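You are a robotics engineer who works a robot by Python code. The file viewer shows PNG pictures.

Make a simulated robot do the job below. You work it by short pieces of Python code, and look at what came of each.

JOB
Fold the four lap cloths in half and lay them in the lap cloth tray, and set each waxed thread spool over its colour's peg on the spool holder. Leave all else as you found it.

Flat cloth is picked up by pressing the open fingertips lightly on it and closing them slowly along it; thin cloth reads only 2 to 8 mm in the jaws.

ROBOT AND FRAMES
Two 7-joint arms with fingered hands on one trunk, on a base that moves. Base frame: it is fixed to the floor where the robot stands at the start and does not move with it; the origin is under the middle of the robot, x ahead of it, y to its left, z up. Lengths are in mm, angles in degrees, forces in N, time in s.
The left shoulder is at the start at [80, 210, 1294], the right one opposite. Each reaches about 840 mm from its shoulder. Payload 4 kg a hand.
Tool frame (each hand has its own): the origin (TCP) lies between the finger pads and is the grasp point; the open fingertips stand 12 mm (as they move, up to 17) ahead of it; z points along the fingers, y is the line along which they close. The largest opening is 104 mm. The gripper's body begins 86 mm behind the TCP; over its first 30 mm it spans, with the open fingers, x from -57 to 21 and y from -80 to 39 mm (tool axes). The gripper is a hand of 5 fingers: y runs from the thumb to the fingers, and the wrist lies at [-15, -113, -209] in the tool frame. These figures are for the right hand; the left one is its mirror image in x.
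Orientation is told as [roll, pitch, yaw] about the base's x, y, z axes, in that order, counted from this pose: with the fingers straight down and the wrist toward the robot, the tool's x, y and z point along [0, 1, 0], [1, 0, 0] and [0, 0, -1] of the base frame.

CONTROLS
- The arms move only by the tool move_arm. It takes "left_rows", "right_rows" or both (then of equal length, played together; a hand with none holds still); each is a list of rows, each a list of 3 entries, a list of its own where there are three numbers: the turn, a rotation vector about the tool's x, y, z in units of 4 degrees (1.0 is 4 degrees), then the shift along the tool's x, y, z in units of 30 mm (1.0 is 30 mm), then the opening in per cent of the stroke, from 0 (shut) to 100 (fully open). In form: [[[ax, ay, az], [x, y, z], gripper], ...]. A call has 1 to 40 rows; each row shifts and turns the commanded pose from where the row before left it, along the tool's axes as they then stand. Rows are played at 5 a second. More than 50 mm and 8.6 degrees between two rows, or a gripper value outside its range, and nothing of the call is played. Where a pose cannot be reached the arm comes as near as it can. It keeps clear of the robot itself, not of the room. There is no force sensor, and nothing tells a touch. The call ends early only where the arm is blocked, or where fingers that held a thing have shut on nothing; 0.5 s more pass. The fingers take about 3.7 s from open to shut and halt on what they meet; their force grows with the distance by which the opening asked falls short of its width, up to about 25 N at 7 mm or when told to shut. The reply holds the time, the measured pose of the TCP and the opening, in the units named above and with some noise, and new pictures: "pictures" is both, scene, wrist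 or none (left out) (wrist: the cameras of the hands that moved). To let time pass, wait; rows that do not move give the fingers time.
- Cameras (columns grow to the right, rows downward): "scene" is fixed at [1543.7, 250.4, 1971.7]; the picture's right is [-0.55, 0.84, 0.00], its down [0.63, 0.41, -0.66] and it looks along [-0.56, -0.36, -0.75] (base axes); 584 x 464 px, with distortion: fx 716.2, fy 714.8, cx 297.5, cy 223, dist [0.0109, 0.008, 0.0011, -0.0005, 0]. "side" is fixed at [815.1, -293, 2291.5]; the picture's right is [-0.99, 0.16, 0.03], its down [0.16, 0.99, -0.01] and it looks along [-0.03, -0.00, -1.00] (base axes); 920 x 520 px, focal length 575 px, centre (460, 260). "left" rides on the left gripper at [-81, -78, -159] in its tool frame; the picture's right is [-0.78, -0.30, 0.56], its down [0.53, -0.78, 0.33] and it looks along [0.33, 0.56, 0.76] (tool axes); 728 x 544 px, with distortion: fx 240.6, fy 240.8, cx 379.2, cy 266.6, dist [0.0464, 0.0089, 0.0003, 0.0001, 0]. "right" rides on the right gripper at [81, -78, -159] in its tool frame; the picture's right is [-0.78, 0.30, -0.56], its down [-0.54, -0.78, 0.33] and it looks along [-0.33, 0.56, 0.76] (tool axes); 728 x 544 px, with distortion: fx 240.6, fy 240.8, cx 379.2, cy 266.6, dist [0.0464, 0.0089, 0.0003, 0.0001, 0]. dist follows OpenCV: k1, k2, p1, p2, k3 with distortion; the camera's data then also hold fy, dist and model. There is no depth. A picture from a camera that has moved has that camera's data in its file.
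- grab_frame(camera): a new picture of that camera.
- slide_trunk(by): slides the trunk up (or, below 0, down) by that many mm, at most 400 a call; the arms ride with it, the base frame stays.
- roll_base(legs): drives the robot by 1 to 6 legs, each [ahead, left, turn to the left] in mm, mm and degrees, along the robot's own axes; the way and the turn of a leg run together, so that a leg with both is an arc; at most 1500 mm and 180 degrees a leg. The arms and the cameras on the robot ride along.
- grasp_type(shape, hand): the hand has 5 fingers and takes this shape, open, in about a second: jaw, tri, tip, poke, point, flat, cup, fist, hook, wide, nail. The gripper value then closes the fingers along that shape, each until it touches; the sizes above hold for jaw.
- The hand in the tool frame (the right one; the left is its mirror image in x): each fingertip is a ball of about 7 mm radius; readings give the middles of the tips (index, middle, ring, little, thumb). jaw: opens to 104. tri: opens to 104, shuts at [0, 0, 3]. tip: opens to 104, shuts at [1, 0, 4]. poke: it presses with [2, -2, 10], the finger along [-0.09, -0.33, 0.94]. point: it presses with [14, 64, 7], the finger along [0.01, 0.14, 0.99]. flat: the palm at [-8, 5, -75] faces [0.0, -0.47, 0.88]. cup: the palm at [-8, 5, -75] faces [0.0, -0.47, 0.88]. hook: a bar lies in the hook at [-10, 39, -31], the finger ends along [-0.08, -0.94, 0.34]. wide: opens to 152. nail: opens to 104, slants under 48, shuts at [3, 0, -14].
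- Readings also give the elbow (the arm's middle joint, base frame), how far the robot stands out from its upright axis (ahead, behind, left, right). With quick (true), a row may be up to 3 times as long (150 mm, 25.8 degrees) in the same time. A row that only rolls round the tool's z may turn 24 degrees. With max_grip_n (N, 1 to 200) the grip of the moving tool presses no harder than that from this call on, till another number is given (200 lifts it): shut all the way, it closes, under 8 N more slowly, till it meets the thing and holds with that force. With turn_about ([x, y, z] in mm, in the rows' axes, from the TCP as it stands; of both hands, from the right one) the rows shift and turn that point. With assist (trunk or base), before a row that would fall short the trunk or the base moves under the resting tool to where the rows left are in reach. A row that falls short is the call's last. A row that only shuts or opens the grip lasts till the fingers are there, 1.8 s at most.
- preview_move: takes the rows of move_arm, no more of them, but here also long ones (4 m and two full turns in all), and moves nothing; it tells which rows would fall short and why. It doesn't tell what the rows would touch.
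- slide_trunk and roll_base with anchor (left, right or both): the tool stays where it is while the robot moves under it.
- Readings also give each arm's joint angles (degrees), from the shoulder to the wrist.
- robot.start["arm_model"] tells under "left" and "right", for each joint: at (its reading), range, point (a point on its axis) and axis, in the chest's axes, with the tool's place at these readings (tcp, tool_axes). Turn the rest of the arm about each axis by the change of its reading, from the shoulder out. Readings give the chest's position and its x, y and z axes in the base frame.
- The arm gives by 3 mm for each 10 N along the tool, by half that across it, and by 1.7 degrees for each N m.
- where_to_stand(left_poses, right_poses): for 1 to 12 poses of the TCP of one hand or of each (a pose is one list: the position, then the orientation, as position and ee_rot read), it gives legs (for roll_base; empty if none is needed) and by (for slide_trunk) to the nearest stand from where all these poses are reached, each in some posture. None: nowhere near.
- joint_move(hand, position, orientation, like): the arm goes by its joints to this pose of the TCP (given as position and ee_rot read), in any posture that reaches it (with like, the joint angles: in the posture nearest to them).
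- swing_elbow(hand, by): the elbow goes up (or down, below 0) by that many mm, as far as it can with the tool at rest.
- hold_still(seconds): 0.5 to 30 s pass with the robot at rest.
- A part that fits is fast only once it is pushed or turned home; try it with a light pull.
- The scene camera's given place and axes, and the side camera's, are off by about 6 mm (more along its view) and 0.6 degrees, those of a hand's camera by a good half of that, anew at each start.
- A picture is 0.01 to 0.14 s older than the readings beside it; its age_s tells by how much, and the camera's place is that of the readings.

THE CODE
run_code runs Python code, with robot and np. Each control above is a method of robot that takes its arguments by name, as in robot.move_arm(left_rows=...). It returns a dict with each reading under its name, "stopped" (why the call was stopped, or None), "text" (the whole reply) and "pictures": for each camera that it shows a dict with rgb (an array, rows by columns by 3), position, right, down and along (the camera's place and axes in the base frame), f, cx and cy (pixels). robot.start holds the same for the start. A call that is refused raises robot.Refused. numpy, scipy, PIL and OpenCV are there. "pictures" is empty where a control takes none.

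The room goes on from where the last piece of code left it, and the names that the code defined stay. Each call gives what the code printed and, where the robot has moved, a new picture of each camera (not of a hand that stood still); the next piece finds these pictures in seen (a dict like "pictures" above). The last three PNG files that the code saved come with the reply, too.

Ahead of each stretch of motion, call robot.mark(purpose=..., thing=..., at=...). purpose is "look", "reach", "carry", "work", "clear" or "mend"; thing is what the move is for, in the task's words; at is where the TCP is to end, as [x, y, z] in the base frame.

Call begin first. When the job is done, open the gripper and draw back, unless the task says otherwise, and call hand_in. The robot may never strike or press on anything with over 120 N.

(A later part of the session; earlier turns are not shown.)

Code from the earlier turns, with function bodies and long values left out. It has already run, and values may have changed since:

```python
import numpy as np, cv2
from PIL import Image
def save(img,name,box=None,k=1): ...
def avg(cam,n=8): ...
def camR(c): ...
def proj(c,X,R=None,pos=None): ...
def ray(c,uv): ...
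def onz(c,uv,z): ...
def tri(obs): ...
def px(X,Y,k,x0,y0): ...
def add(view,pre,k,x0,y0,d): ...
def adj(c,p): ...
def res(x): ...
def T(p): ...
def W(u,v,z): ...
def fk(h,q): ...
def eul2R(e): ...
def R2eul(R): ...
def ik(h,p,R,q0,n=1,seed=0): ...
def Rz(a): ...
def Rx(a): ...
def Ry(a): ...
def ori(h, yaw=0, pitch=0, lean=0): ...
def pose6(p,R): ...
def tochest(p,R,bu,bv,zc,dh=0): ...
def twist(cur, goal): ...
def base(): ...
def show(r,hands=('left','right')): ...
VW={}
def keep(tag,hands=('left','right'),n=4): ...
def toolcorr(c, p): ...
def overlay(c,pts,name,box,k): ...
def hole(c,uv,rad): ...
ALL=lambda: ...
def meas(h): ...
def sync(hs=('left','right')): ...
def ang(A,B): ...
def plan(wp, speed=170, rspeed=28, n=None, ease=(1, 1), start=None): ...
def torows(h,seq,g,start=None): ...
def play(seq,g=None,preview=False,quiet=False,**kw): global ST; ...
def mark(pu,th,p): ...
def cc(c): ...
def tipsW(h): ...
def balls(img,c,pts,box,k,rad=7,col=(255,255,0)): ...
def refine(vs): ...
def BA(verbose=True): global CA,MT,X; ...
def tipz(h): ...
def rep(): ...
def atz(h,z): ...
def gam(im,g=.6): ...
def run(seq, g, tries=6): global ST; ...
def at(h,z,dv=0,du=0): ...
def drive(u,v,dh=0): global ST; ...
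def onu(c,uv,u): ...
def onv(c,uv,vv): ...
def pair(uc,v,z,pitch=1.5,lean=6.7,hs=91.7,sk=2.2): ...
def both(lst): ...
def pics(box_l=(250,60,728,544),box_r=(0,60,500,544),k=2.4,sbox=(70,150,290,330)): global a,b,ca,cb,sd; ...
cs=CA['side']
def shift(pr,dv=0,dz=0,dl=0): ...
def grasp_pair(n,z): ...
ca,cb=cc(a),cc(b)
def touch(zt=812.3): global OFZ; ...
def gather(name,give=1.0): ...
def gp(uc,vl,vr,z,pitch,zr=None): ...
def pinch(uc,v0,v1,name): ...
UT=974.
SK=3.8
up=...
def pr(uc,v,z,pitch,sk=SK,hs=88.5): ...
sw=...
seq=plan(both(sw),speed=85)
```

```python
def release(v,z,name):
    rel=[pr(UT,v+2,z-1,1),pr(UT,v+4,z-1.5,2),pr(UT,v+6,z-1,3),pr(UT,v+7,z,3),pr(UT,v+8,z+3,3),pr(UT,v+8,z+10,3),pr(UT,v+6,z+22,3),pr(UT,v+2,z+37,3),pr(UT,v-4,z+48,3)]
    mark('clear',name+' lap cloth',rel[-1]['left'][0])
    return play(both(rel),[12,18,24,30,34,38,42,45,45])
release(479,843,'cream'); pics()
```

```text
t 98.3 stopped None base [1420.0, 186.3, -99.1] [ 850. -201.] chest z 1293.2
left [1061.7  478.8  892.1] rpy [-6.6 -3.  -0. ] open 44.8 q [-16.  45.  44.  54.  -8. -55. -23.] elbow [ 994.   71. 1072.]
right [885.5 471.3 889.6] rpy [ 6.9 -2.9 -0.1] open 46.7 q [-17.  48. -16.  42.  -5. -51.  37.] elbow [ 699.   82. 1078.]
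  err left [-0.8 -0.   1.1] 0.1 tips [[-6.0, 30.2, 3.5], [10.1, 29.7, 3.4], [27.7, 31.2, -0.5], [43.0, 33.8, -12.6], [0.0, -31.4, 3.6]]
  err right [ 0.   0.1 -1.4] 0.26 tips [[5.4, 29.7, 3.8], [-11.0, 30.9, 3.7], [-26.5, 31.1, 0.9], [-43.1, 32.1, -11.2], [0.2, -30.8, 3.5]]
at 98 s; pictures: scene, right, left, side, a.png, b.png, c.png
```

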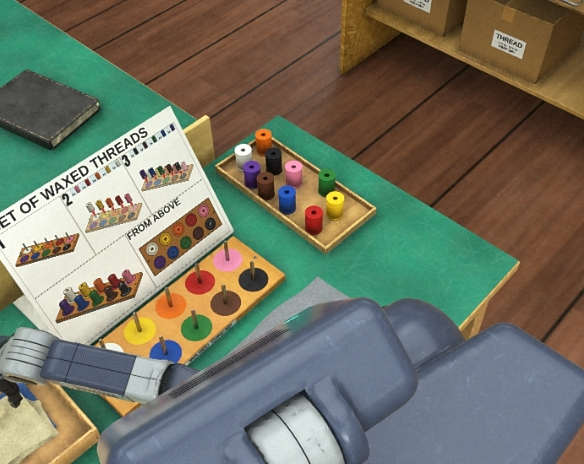

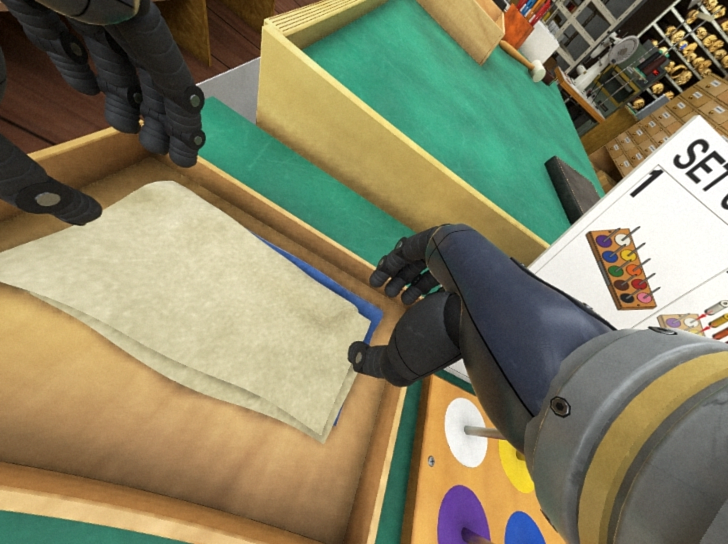

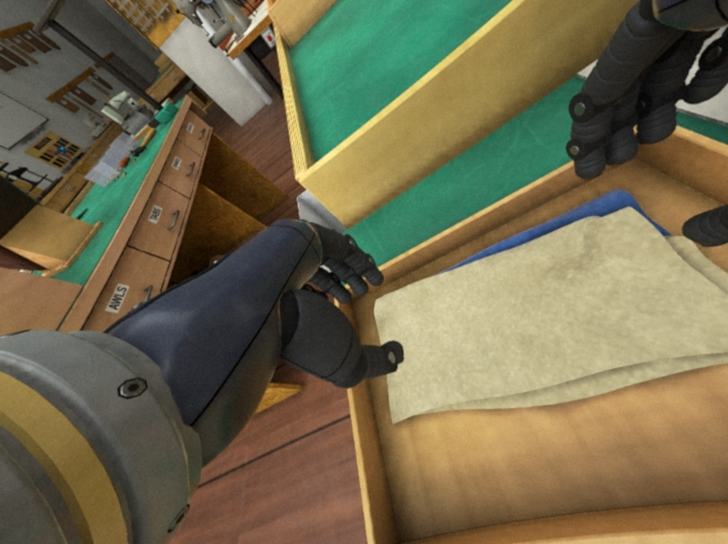

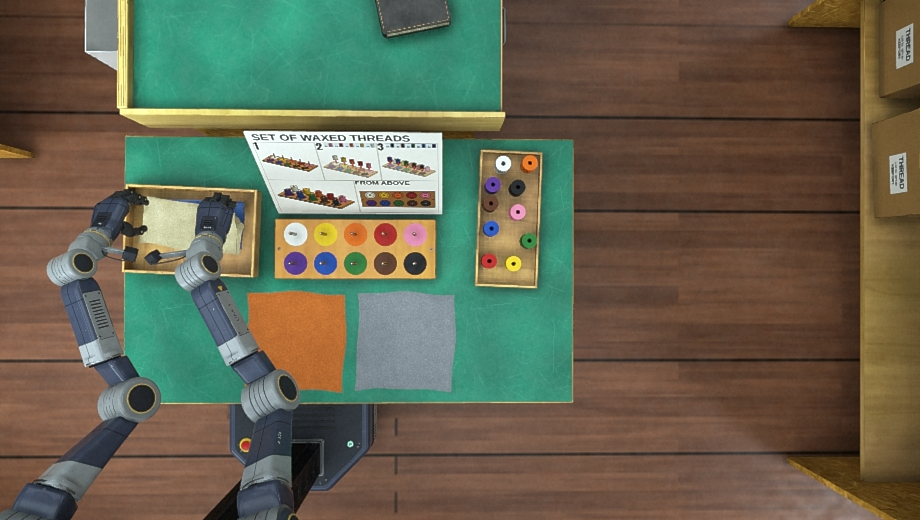

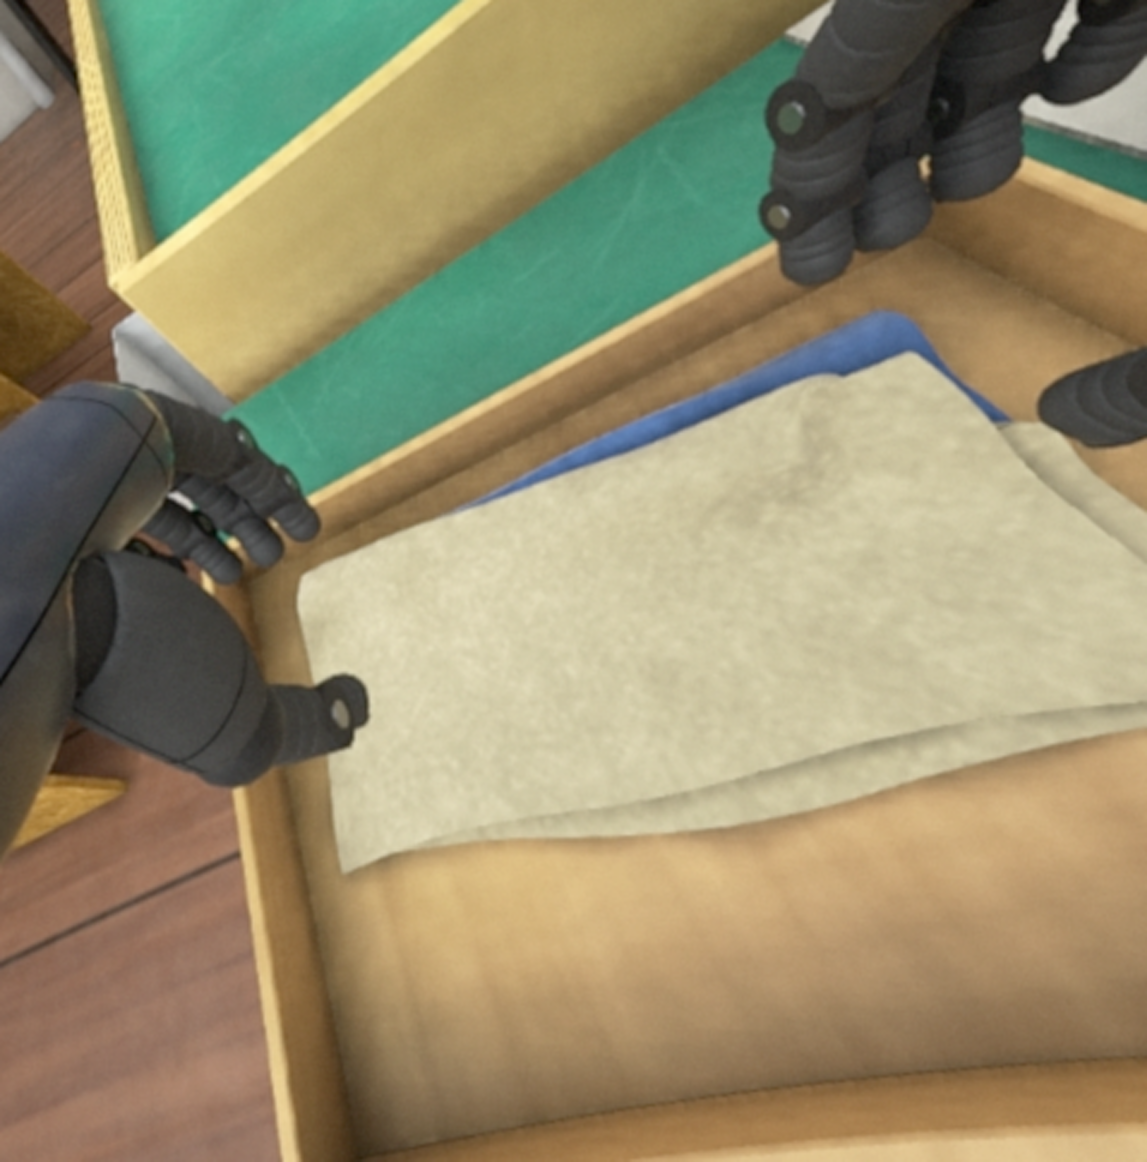

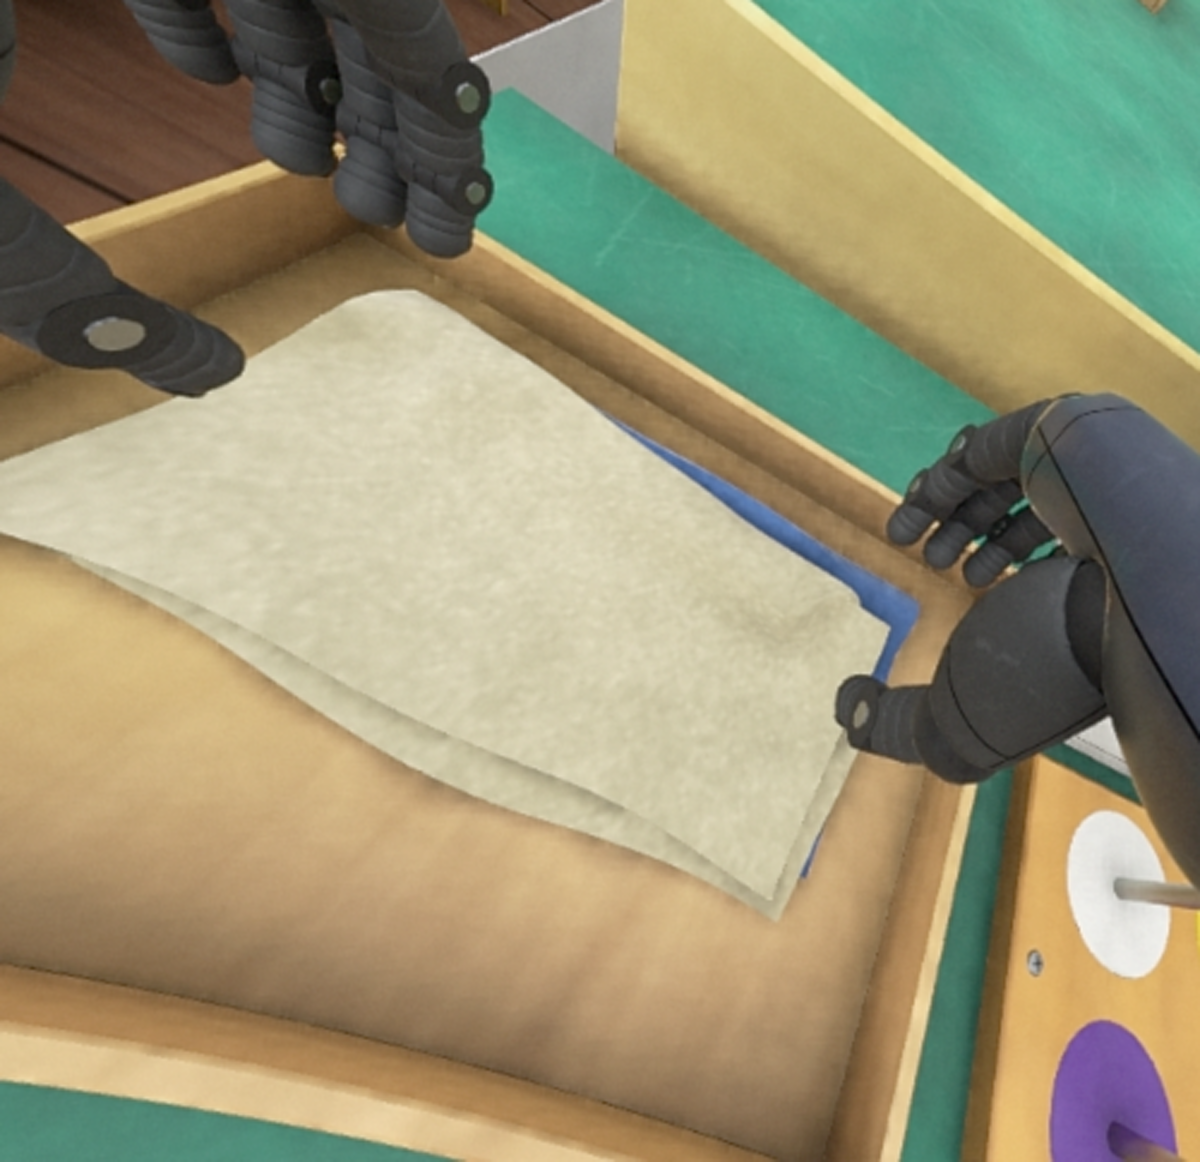

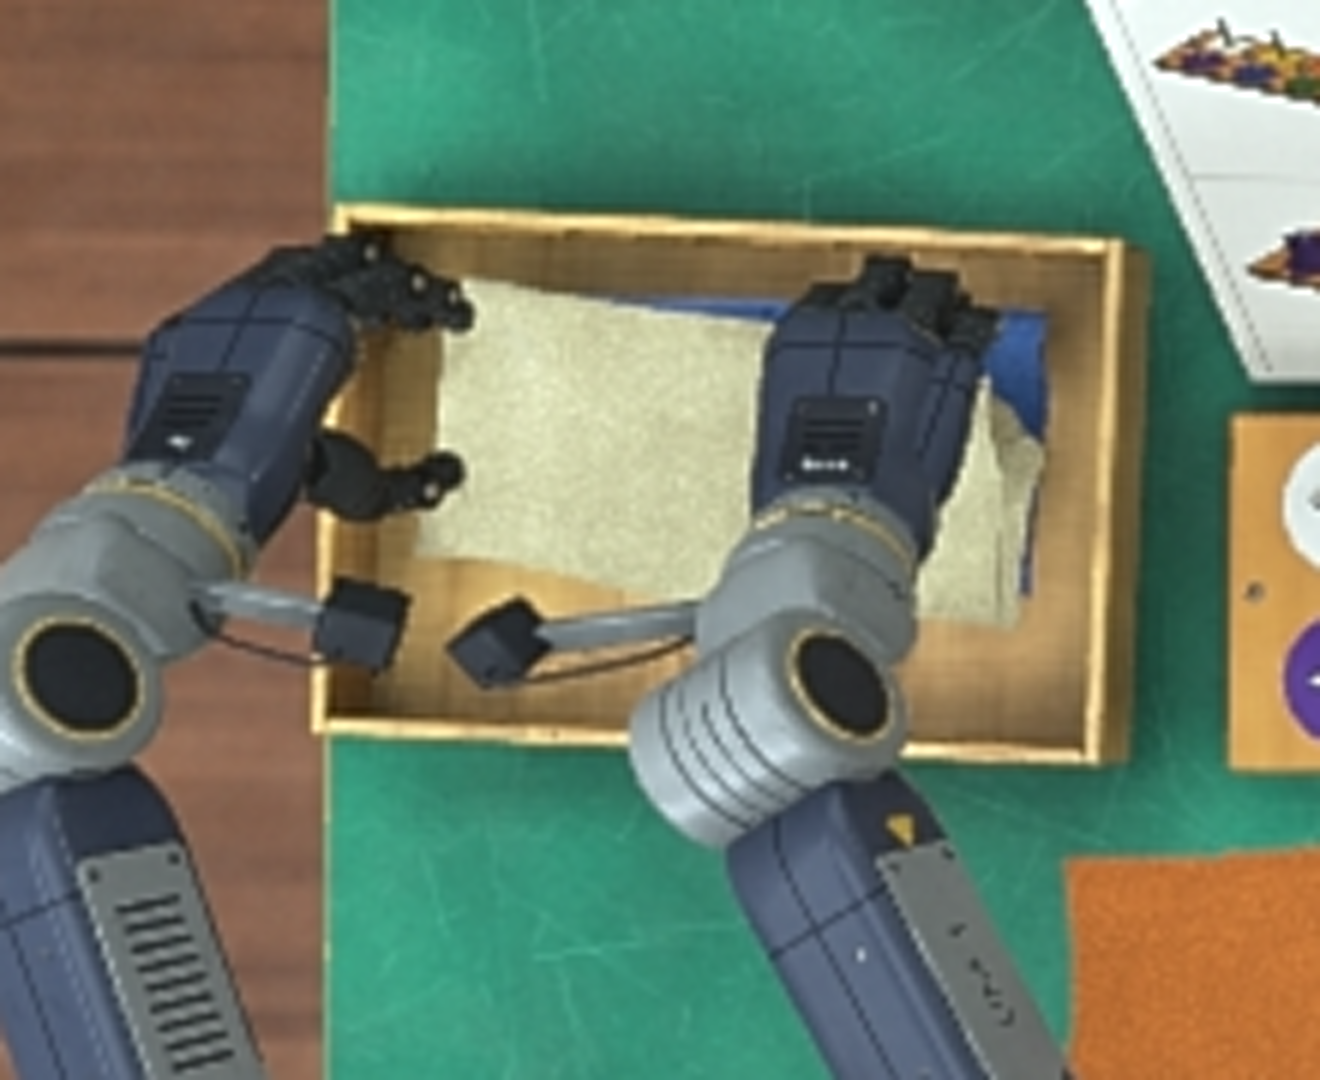

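```python
def approach(uc,vl,vr,via,name):
    s1=plan(both(via+[gp(uc,vl,vr,824,-3.5)]),speed=170,ease=(1,0))
    s2=both([gp(uc,vl,vr,z,-3.5) for z in (818.5,815.5,813.3)])
    mark('reach',name+' lap cloth',s2['left'][-1][0])
    full={h:s1[h]+s2[h] for h in s1}
    drg=both([gp(uc,vl-d,vr-d,813.,-3.5) for d in (2,7,14,21,28,34,38,40)])
    if play({h:full[h]+drg[h] for h in full},45,preview=True):
        play(full,45); rep()
    return drg
drg=approach(721,167,163,[pr(950,400,915,2),pr(860,270,912,0,2,90),pr(745,180,868,-2.5,2,92),pr(722,165,838,-3.5,2,92)],'orange')
```

```text
PREVIEW 26 rows: ok
t 102.4 stopped None base [1420.0, 186.3, -99.1] [ 850. -201.] chest z 1293.6
left [811.6 166.6 814.9] rpy [-6.4  3.2  0.1] open 44.9 q [-73.   0.  24.  92. -23. -66.  55.] elbow [1073. -135.  994.]
right [628.5 164.1 814.7] rpy [6.7 2.9 0.2] open 47.0 q [ 10. -18.   4. 107.  17. -57. -17.] elbow [ 662. -231. 1015.]
  err left [-1.4 -0.4  1.6] 0.43 tips [[-6.0, 30.2, 3.5], [10.1, 29.7, 3.4], [27.7, 31.2, -0.5], [43.0, 33.8, -12.6], [0.0, -31.4, 3.6]]
  err right [-0.5  1.1  1.4] 0.62 tips [[5.4, 29.7, 3.8], [-11.2, 29.7, 3.2], [-26.5, 31.1, 0.9], [-43.1, 32.1, -11.2], [0.2, -30.8, 3.5]]
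102.4 None
  left 813.3 814.9 44.9 [810.4 808.7 810.6 820.7 813.1] [ 30.2  29.7  31.2  33.8 -31.4]
  right 813.3 814.7 47.0 [810.1 808.7 809.1 819.2 812.8] [ 29.7  29.7  31.1  32.1 -30.8]
at 102 s; pictures: scene, right, left, side
```

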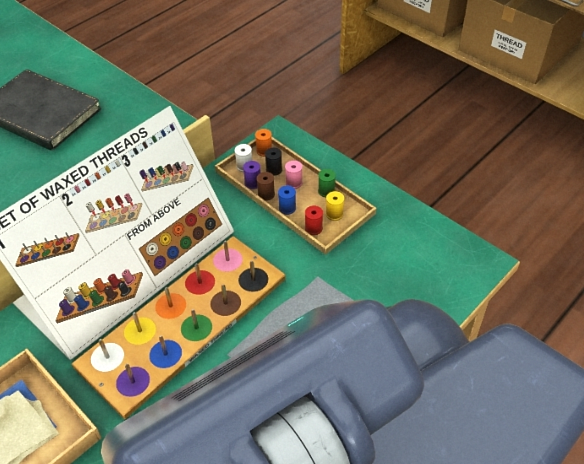

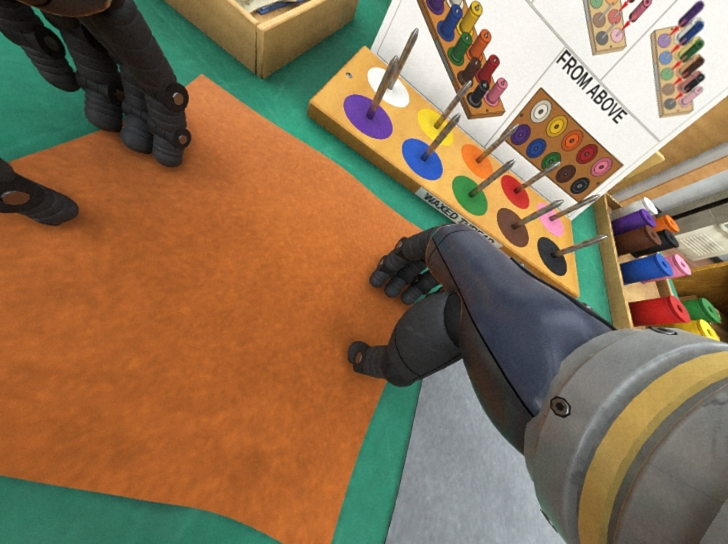

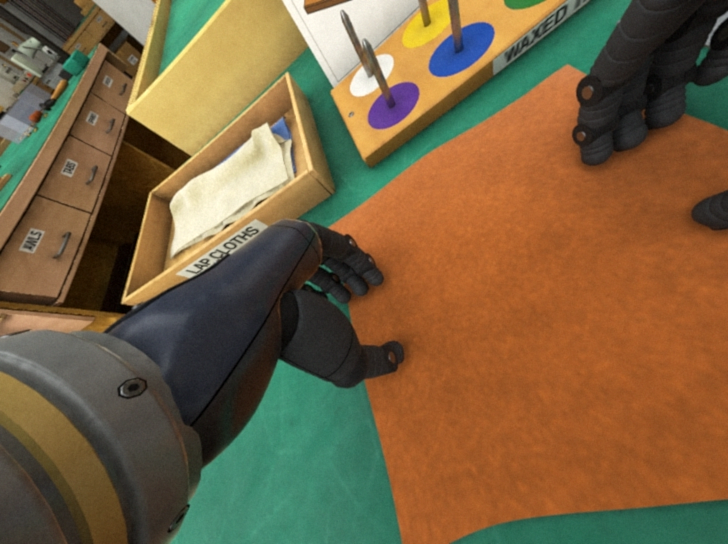

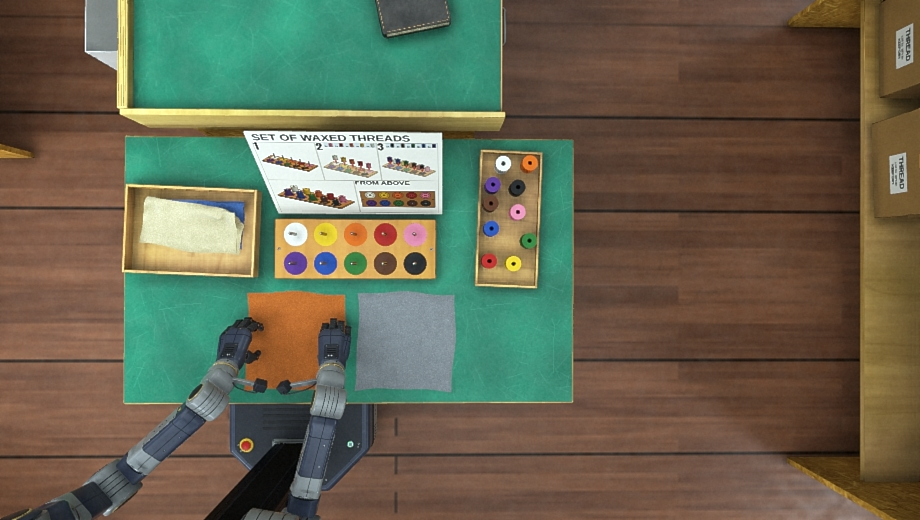

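```python
keep('5',n=5)
sd=avg('side',6); sc=avg('scene',6)
i1=cv2.resize(sd['rgb'][180:285,115:265],None,fx=7,fy=7,interpolation=cv2.INTER_CUBIC)
i2=cv2.resize(VW['5l']['rgb'][100:270,150:325],None,fx=6,fy=6,interpolation=cv2.INTER_CUBIC)
i3=cv2.resize(sc['rgb'][360:464,0:100],None,fx=10.5,fy=10.5,interpolation=cv2.INTER_CUBIC)
Image.fromarray(i1).save('a.png');Image.fromarray(i2).save('b.png');Image.fromarray(i3).save('c.png')
mark('work','orange lap cloth',drg['left'][-1][0])
run(drg,45); rep()
```

```text
104.5 None
  left 813.0 815.3 46.1 [811.  808.7 811.1 821.2 814.2] [ 30.2  29.1  31.2  33.8 -31.9]
  right 813.0 814.5 45.7 [809.8 808.9 809.  819.  812.6] [ 29.7  27.5  31.1  32.1 -30.8]
at 104 s; pictures: scene, right, left, side, a.png, b.png, c.png
```

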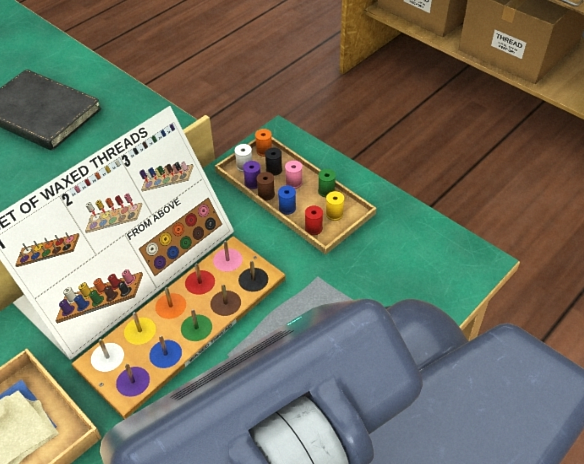

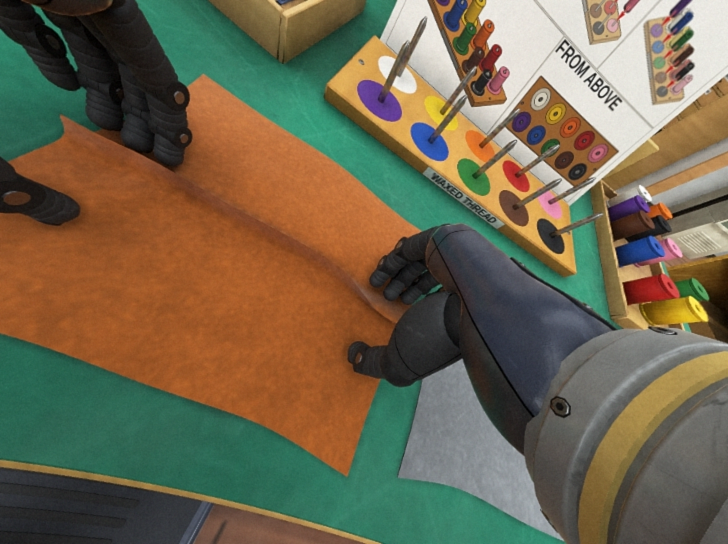

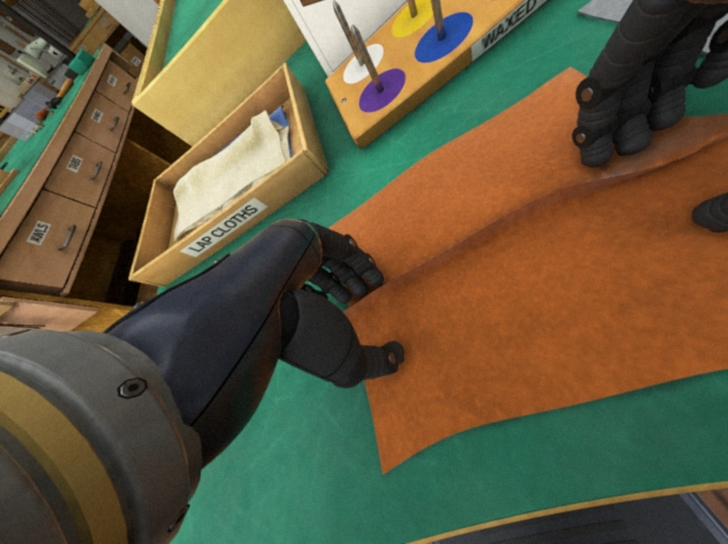

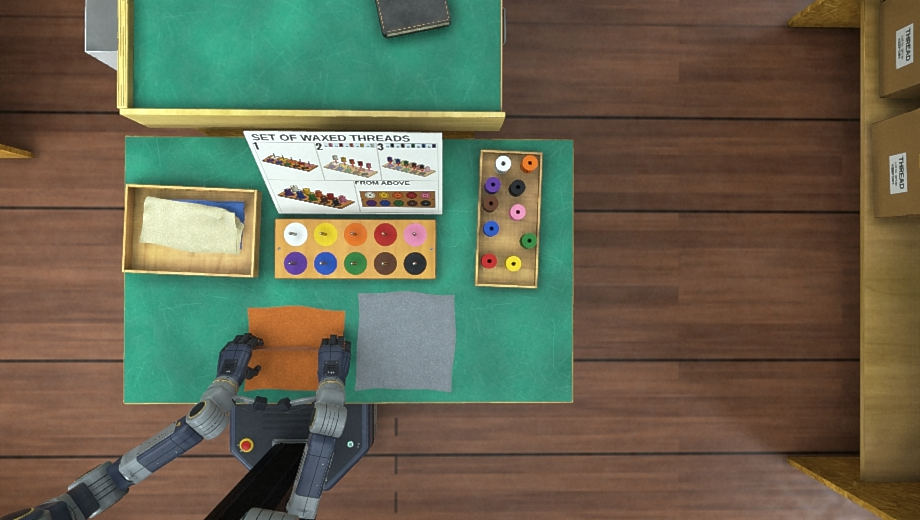

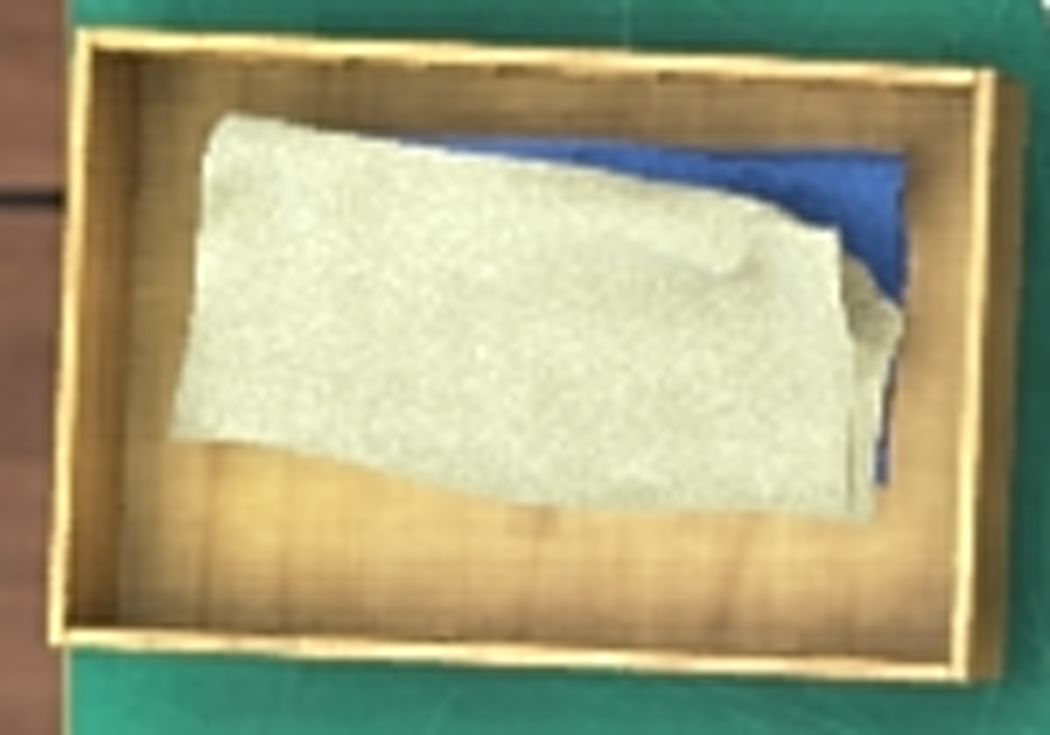

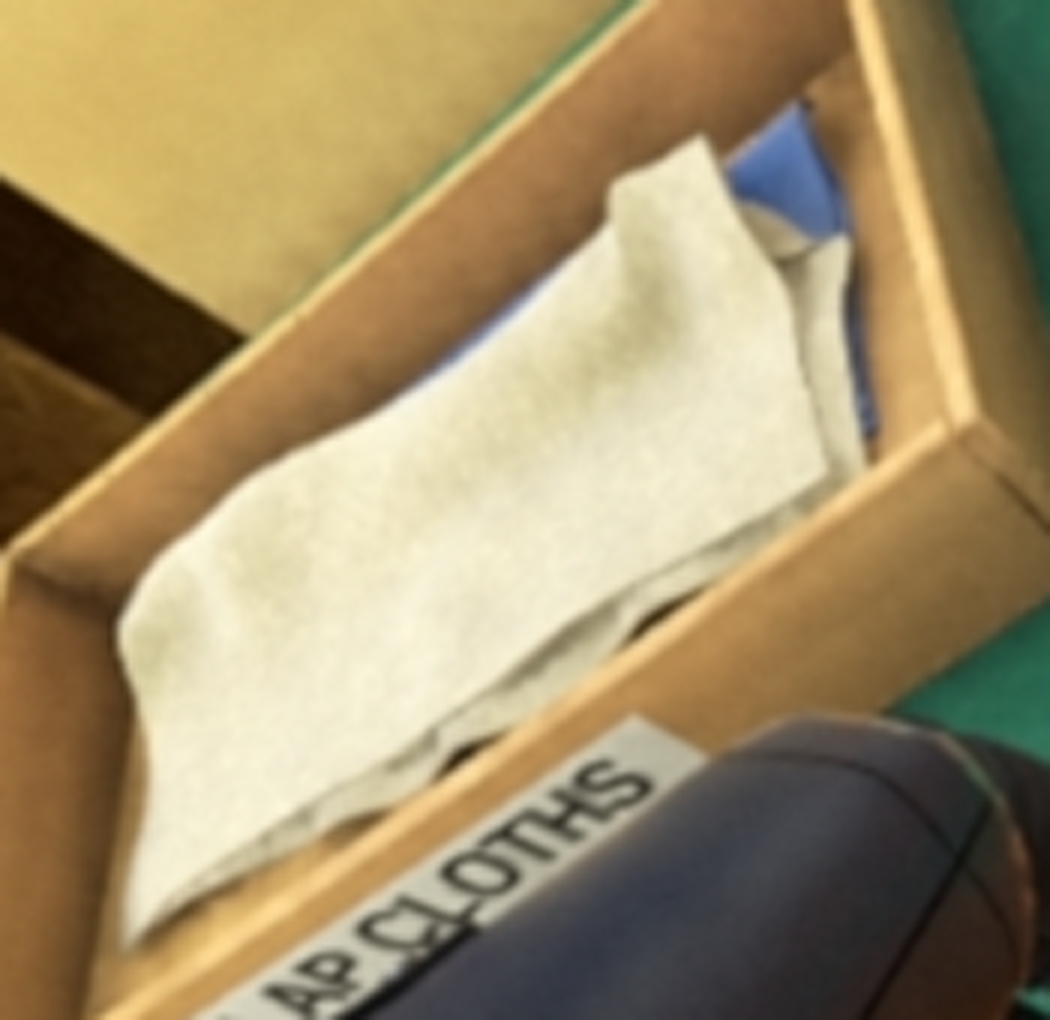

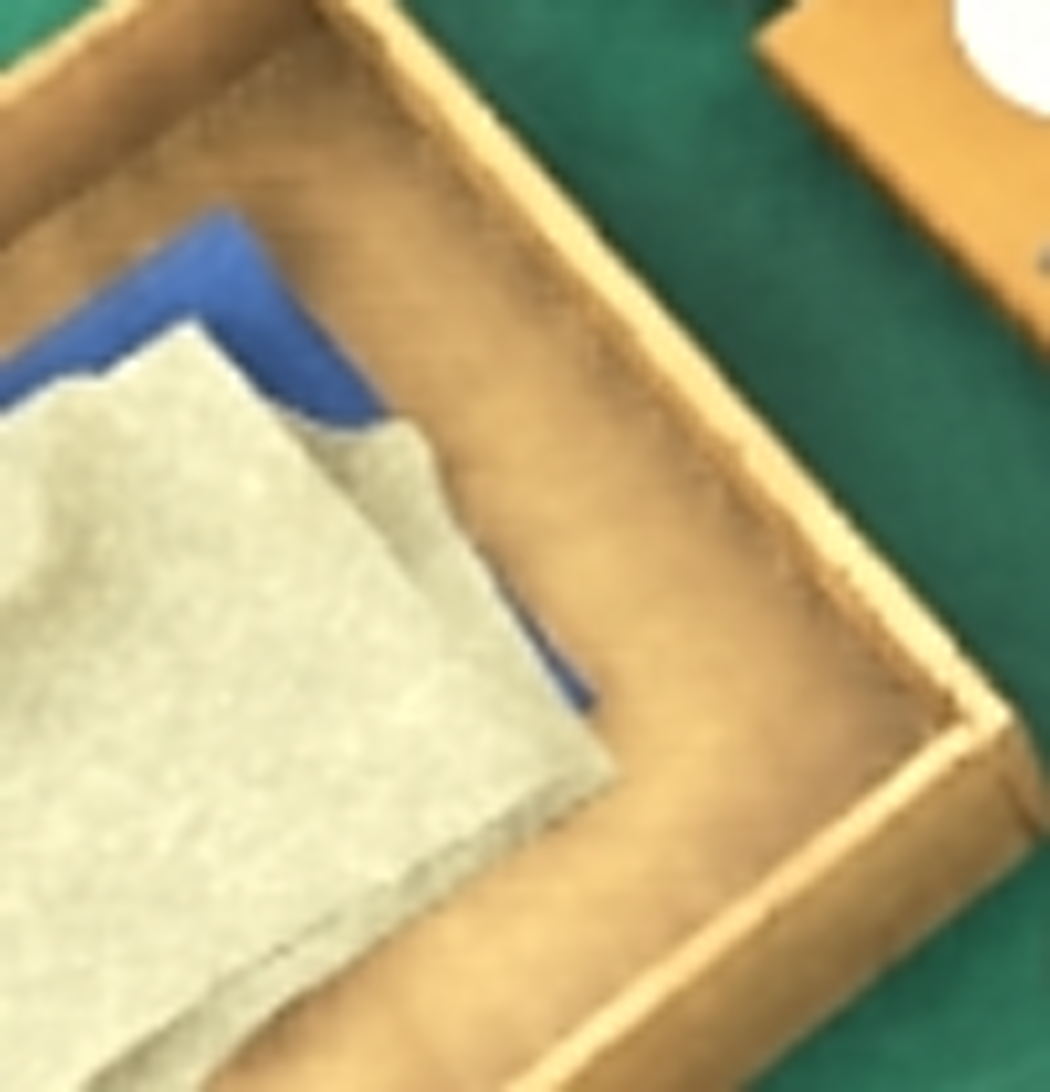

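```python
pinch(721,(127,123),(141,135),'orange'); pics(box_l=(250,0,728,544),box_r=(0,0,500,544),k=2.2,sbox=(200,270,400,420))
```

```text
107.8 None
  left 812.9 813.9 2.9 [810.2 808.5 810.4 821.4 811. ] [  9.9   2.8  -0.6   2.3 -10.2]
  right 812.9 813.7 7.4 [810.5 809.5 810.6 820.8 813.9] [10.5 13.4  7.4  9.7 -2.7]
at 108 s; pictures: scene, right, left, side, a.png, b.png, c.png
```

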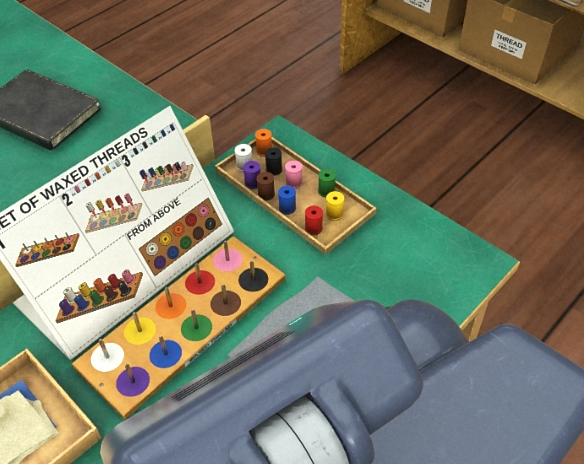

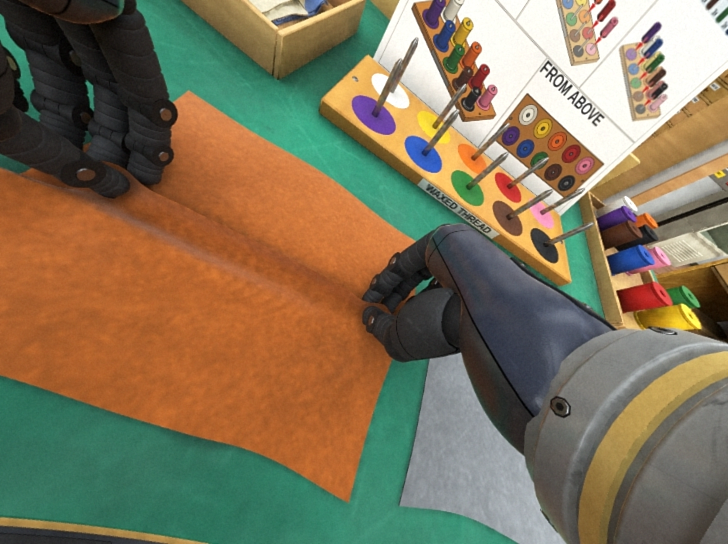

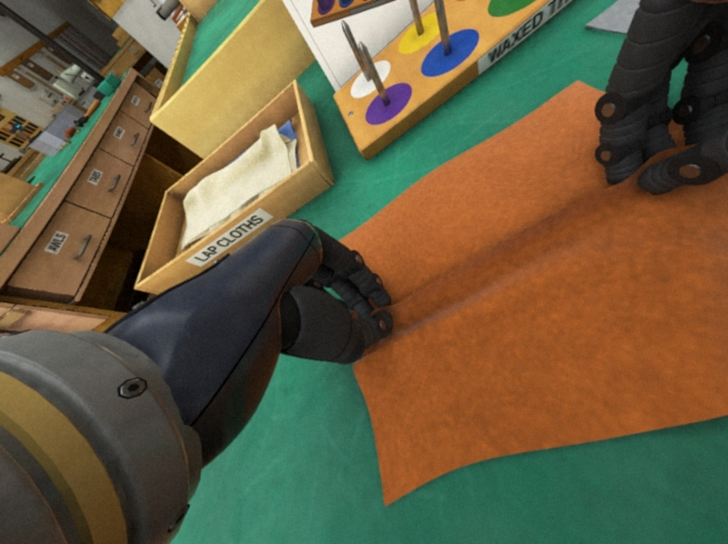

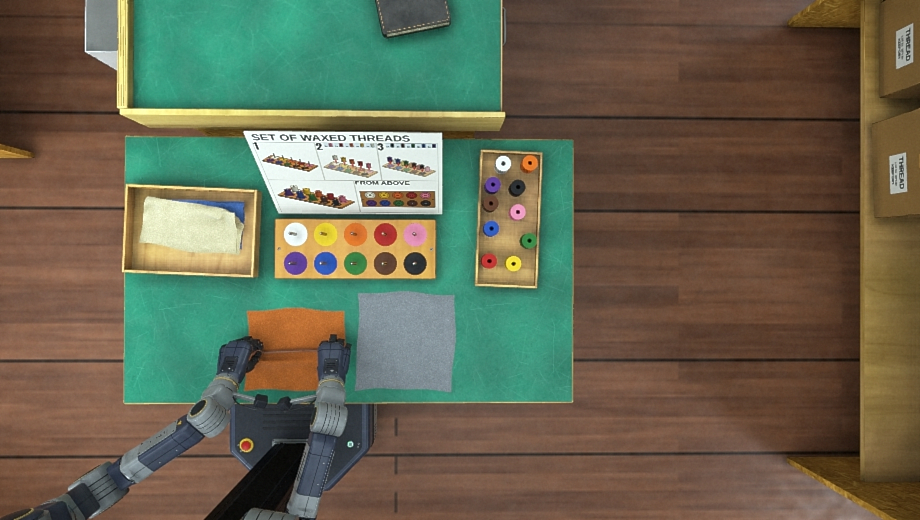

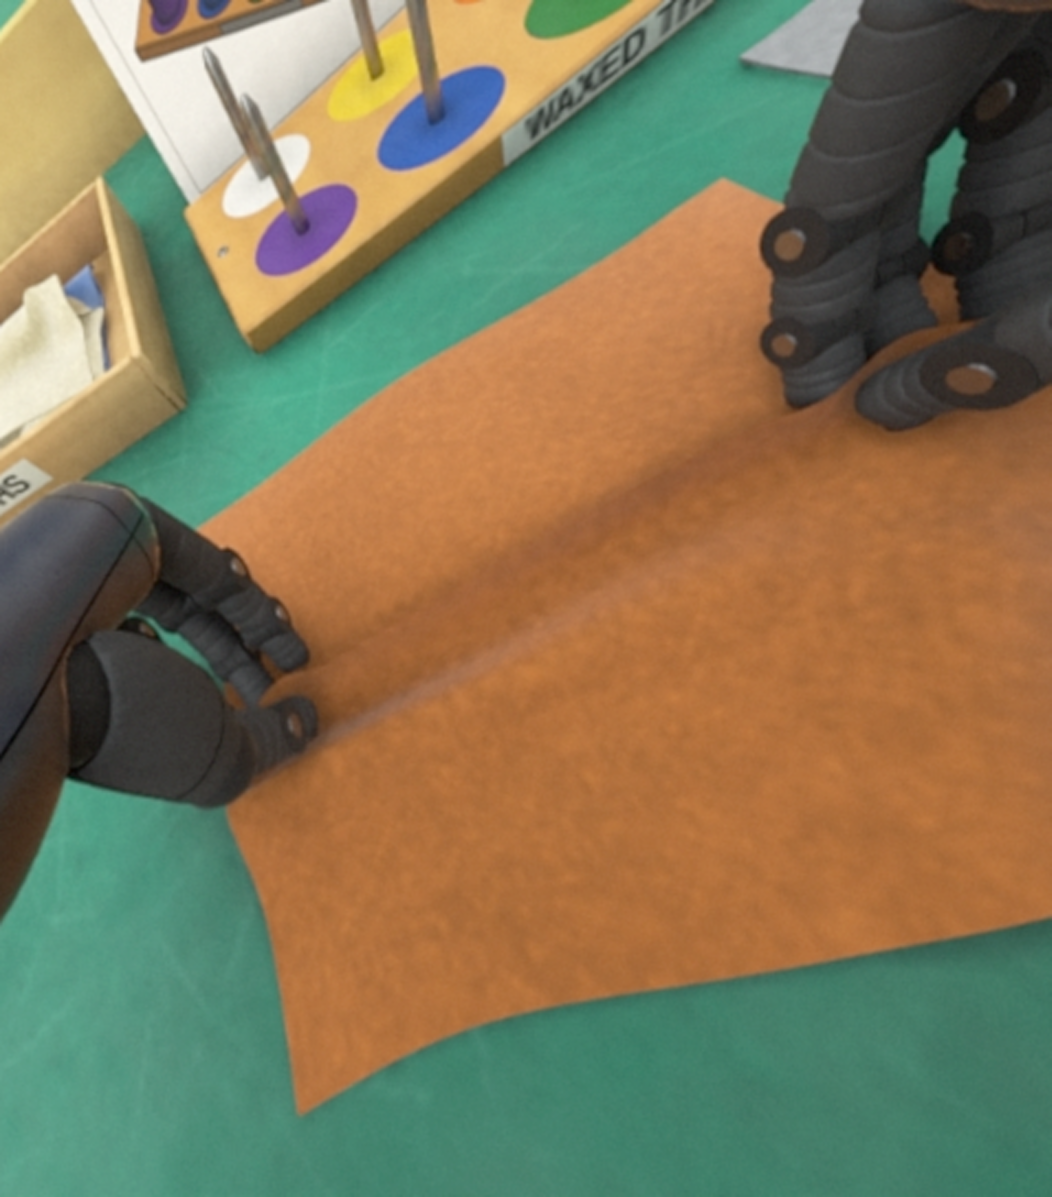

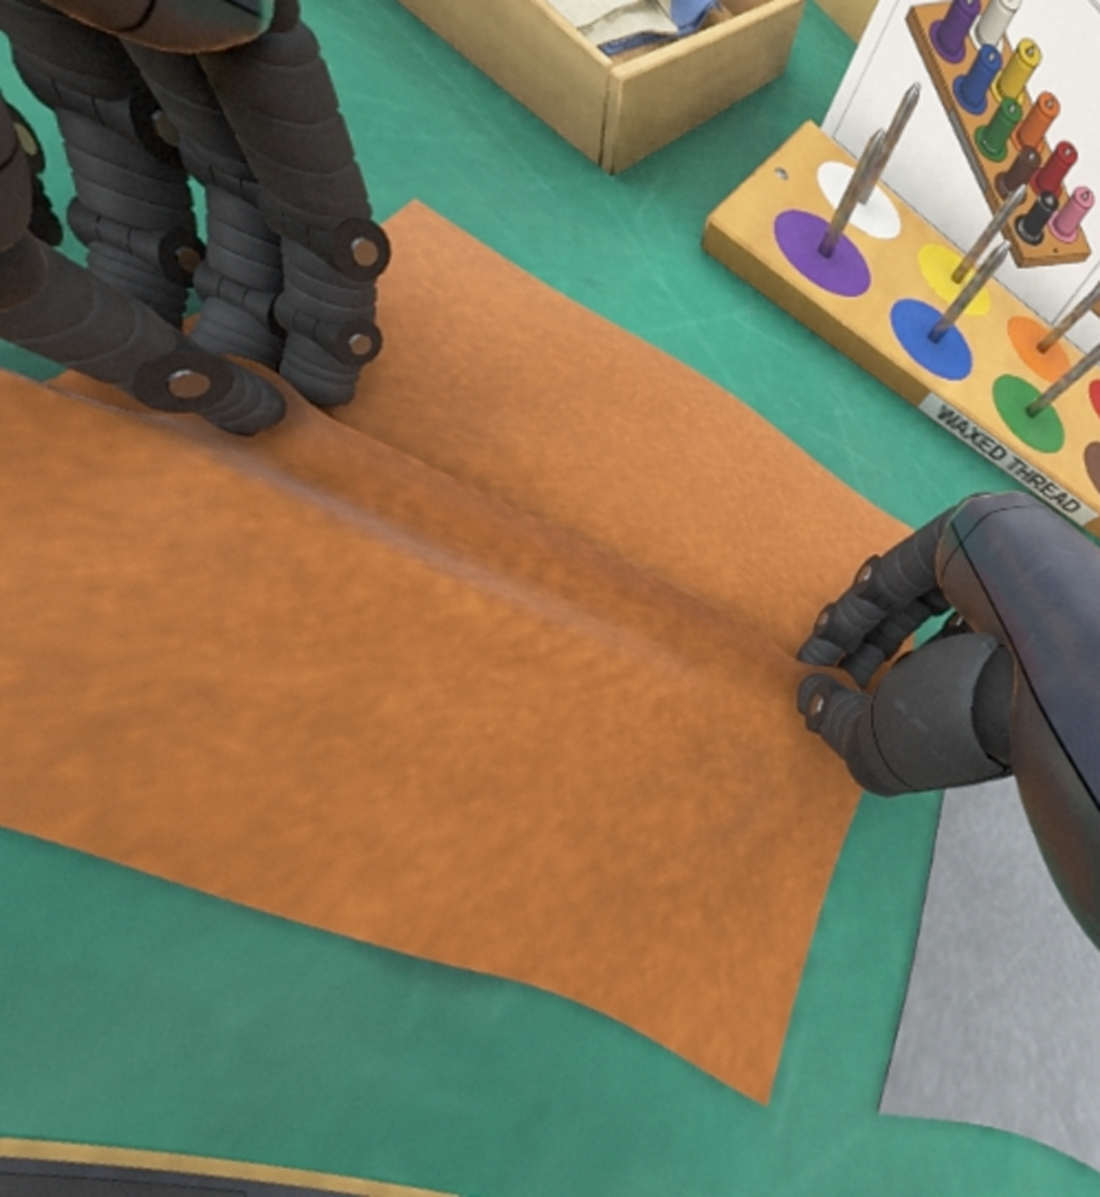

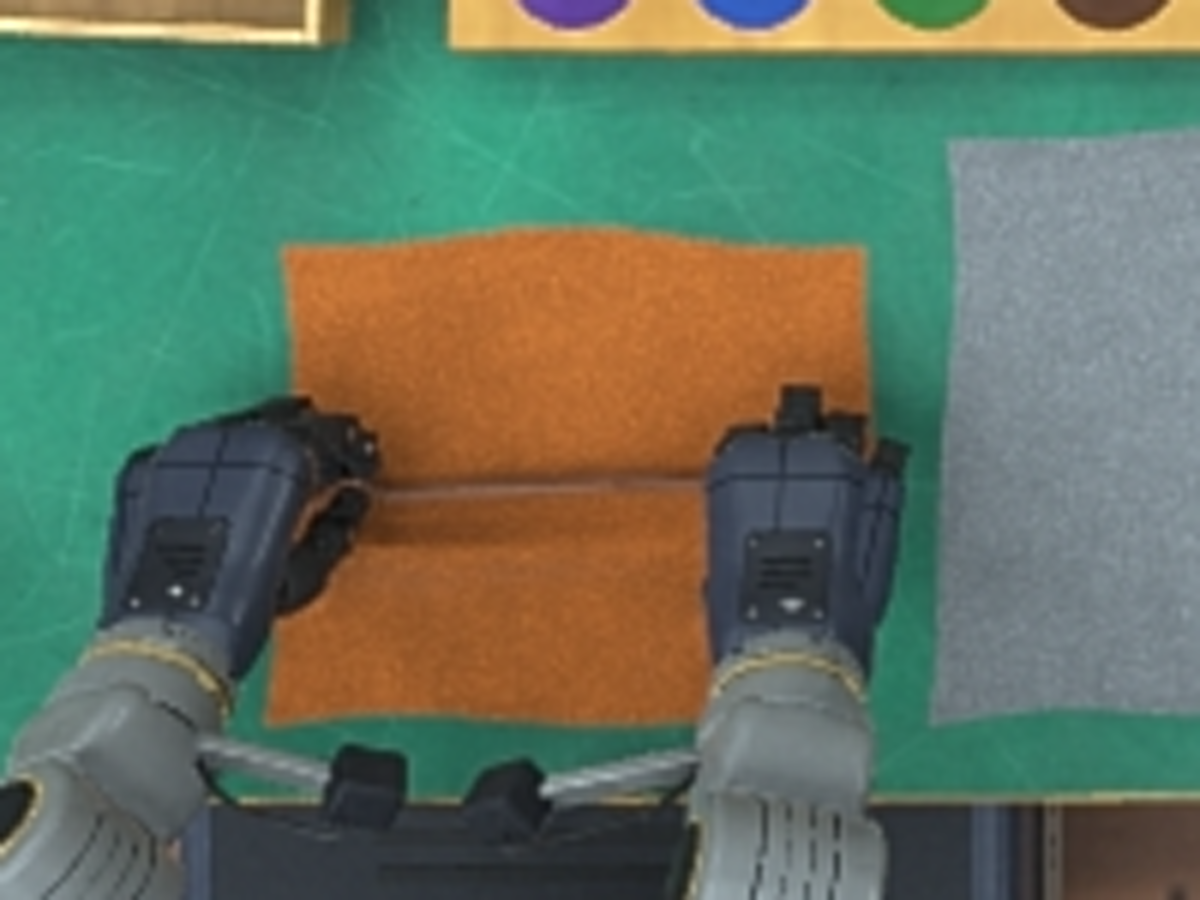

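```python
print('back',T(onz(cs,[px(283,246,6,200,270),px(864,248,6,200,270)],802.5)),'front',T(onz(cs,[px(265,725,6,200,270)],802.5)),T(onz(cb,px(768,1106,2.2,0,0),802.5)))
mark('work','orange lap cloth',pr(721,140,935,3)['left'][0])
lst=[pr(721,138,z,p,3,hs) for z,p,hs in zip((816,821,830,843,860,880,900,918,930,936),(0,0,.5,1,1.5,2,2.5,3,3.5,4),(92,91.5,91,90.5,90,90,89.5,89.5,89.5,89.5))]
play(both(lst),0); pics(sbox=(200,270,400,420))
```

```text
back [[843.32 240.27 802.5 ]
 [595.59 239.58 802.5 ]] front [[850.3   35.17 802.5 ]] [[603.45  27.61 802.5 ]]
t 111.1 stopped None base [1420.0, 186.3, -99.1] [ 850. -201.] chest z 1293.4
left [809.7 140.4 935.4] rpy [-6.7 -4.  -0. ] open 0.0 q [-74.   1.  17. 113. -30. -85.  54.] elbow [1074. -132.  993.]
right [632.1 134.1 934.5] rpy [ 7.  -3.9 -0.2] open 2.8 q [ 11. -26.   7. 132.  20. -68. -15.] elbow [ 670. -267. 1033.]
  err left [-0.8 -0.6 -0.6] 0.04 tips [[-1.6, 8.7, 3.8], [11.7, 2.2, 2.1], [28.3, -0.6, 0.3], [42.7, 2.3, -12.4], [-1.1, -4.1, 1.2]]
  err right [ 0.6 -0.9 -1.5] 0.38 tips [[9.3, 9.2, 4.1], [-10.8, 10.3, 2.9], [-27.3, 3.9, -0.2], [-43.0, 6.4, -11.8], [0.7, 0.3, 0.4]]
at 112 s; pictures: scene, right, left, side, a.png, b.png, c.png
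```

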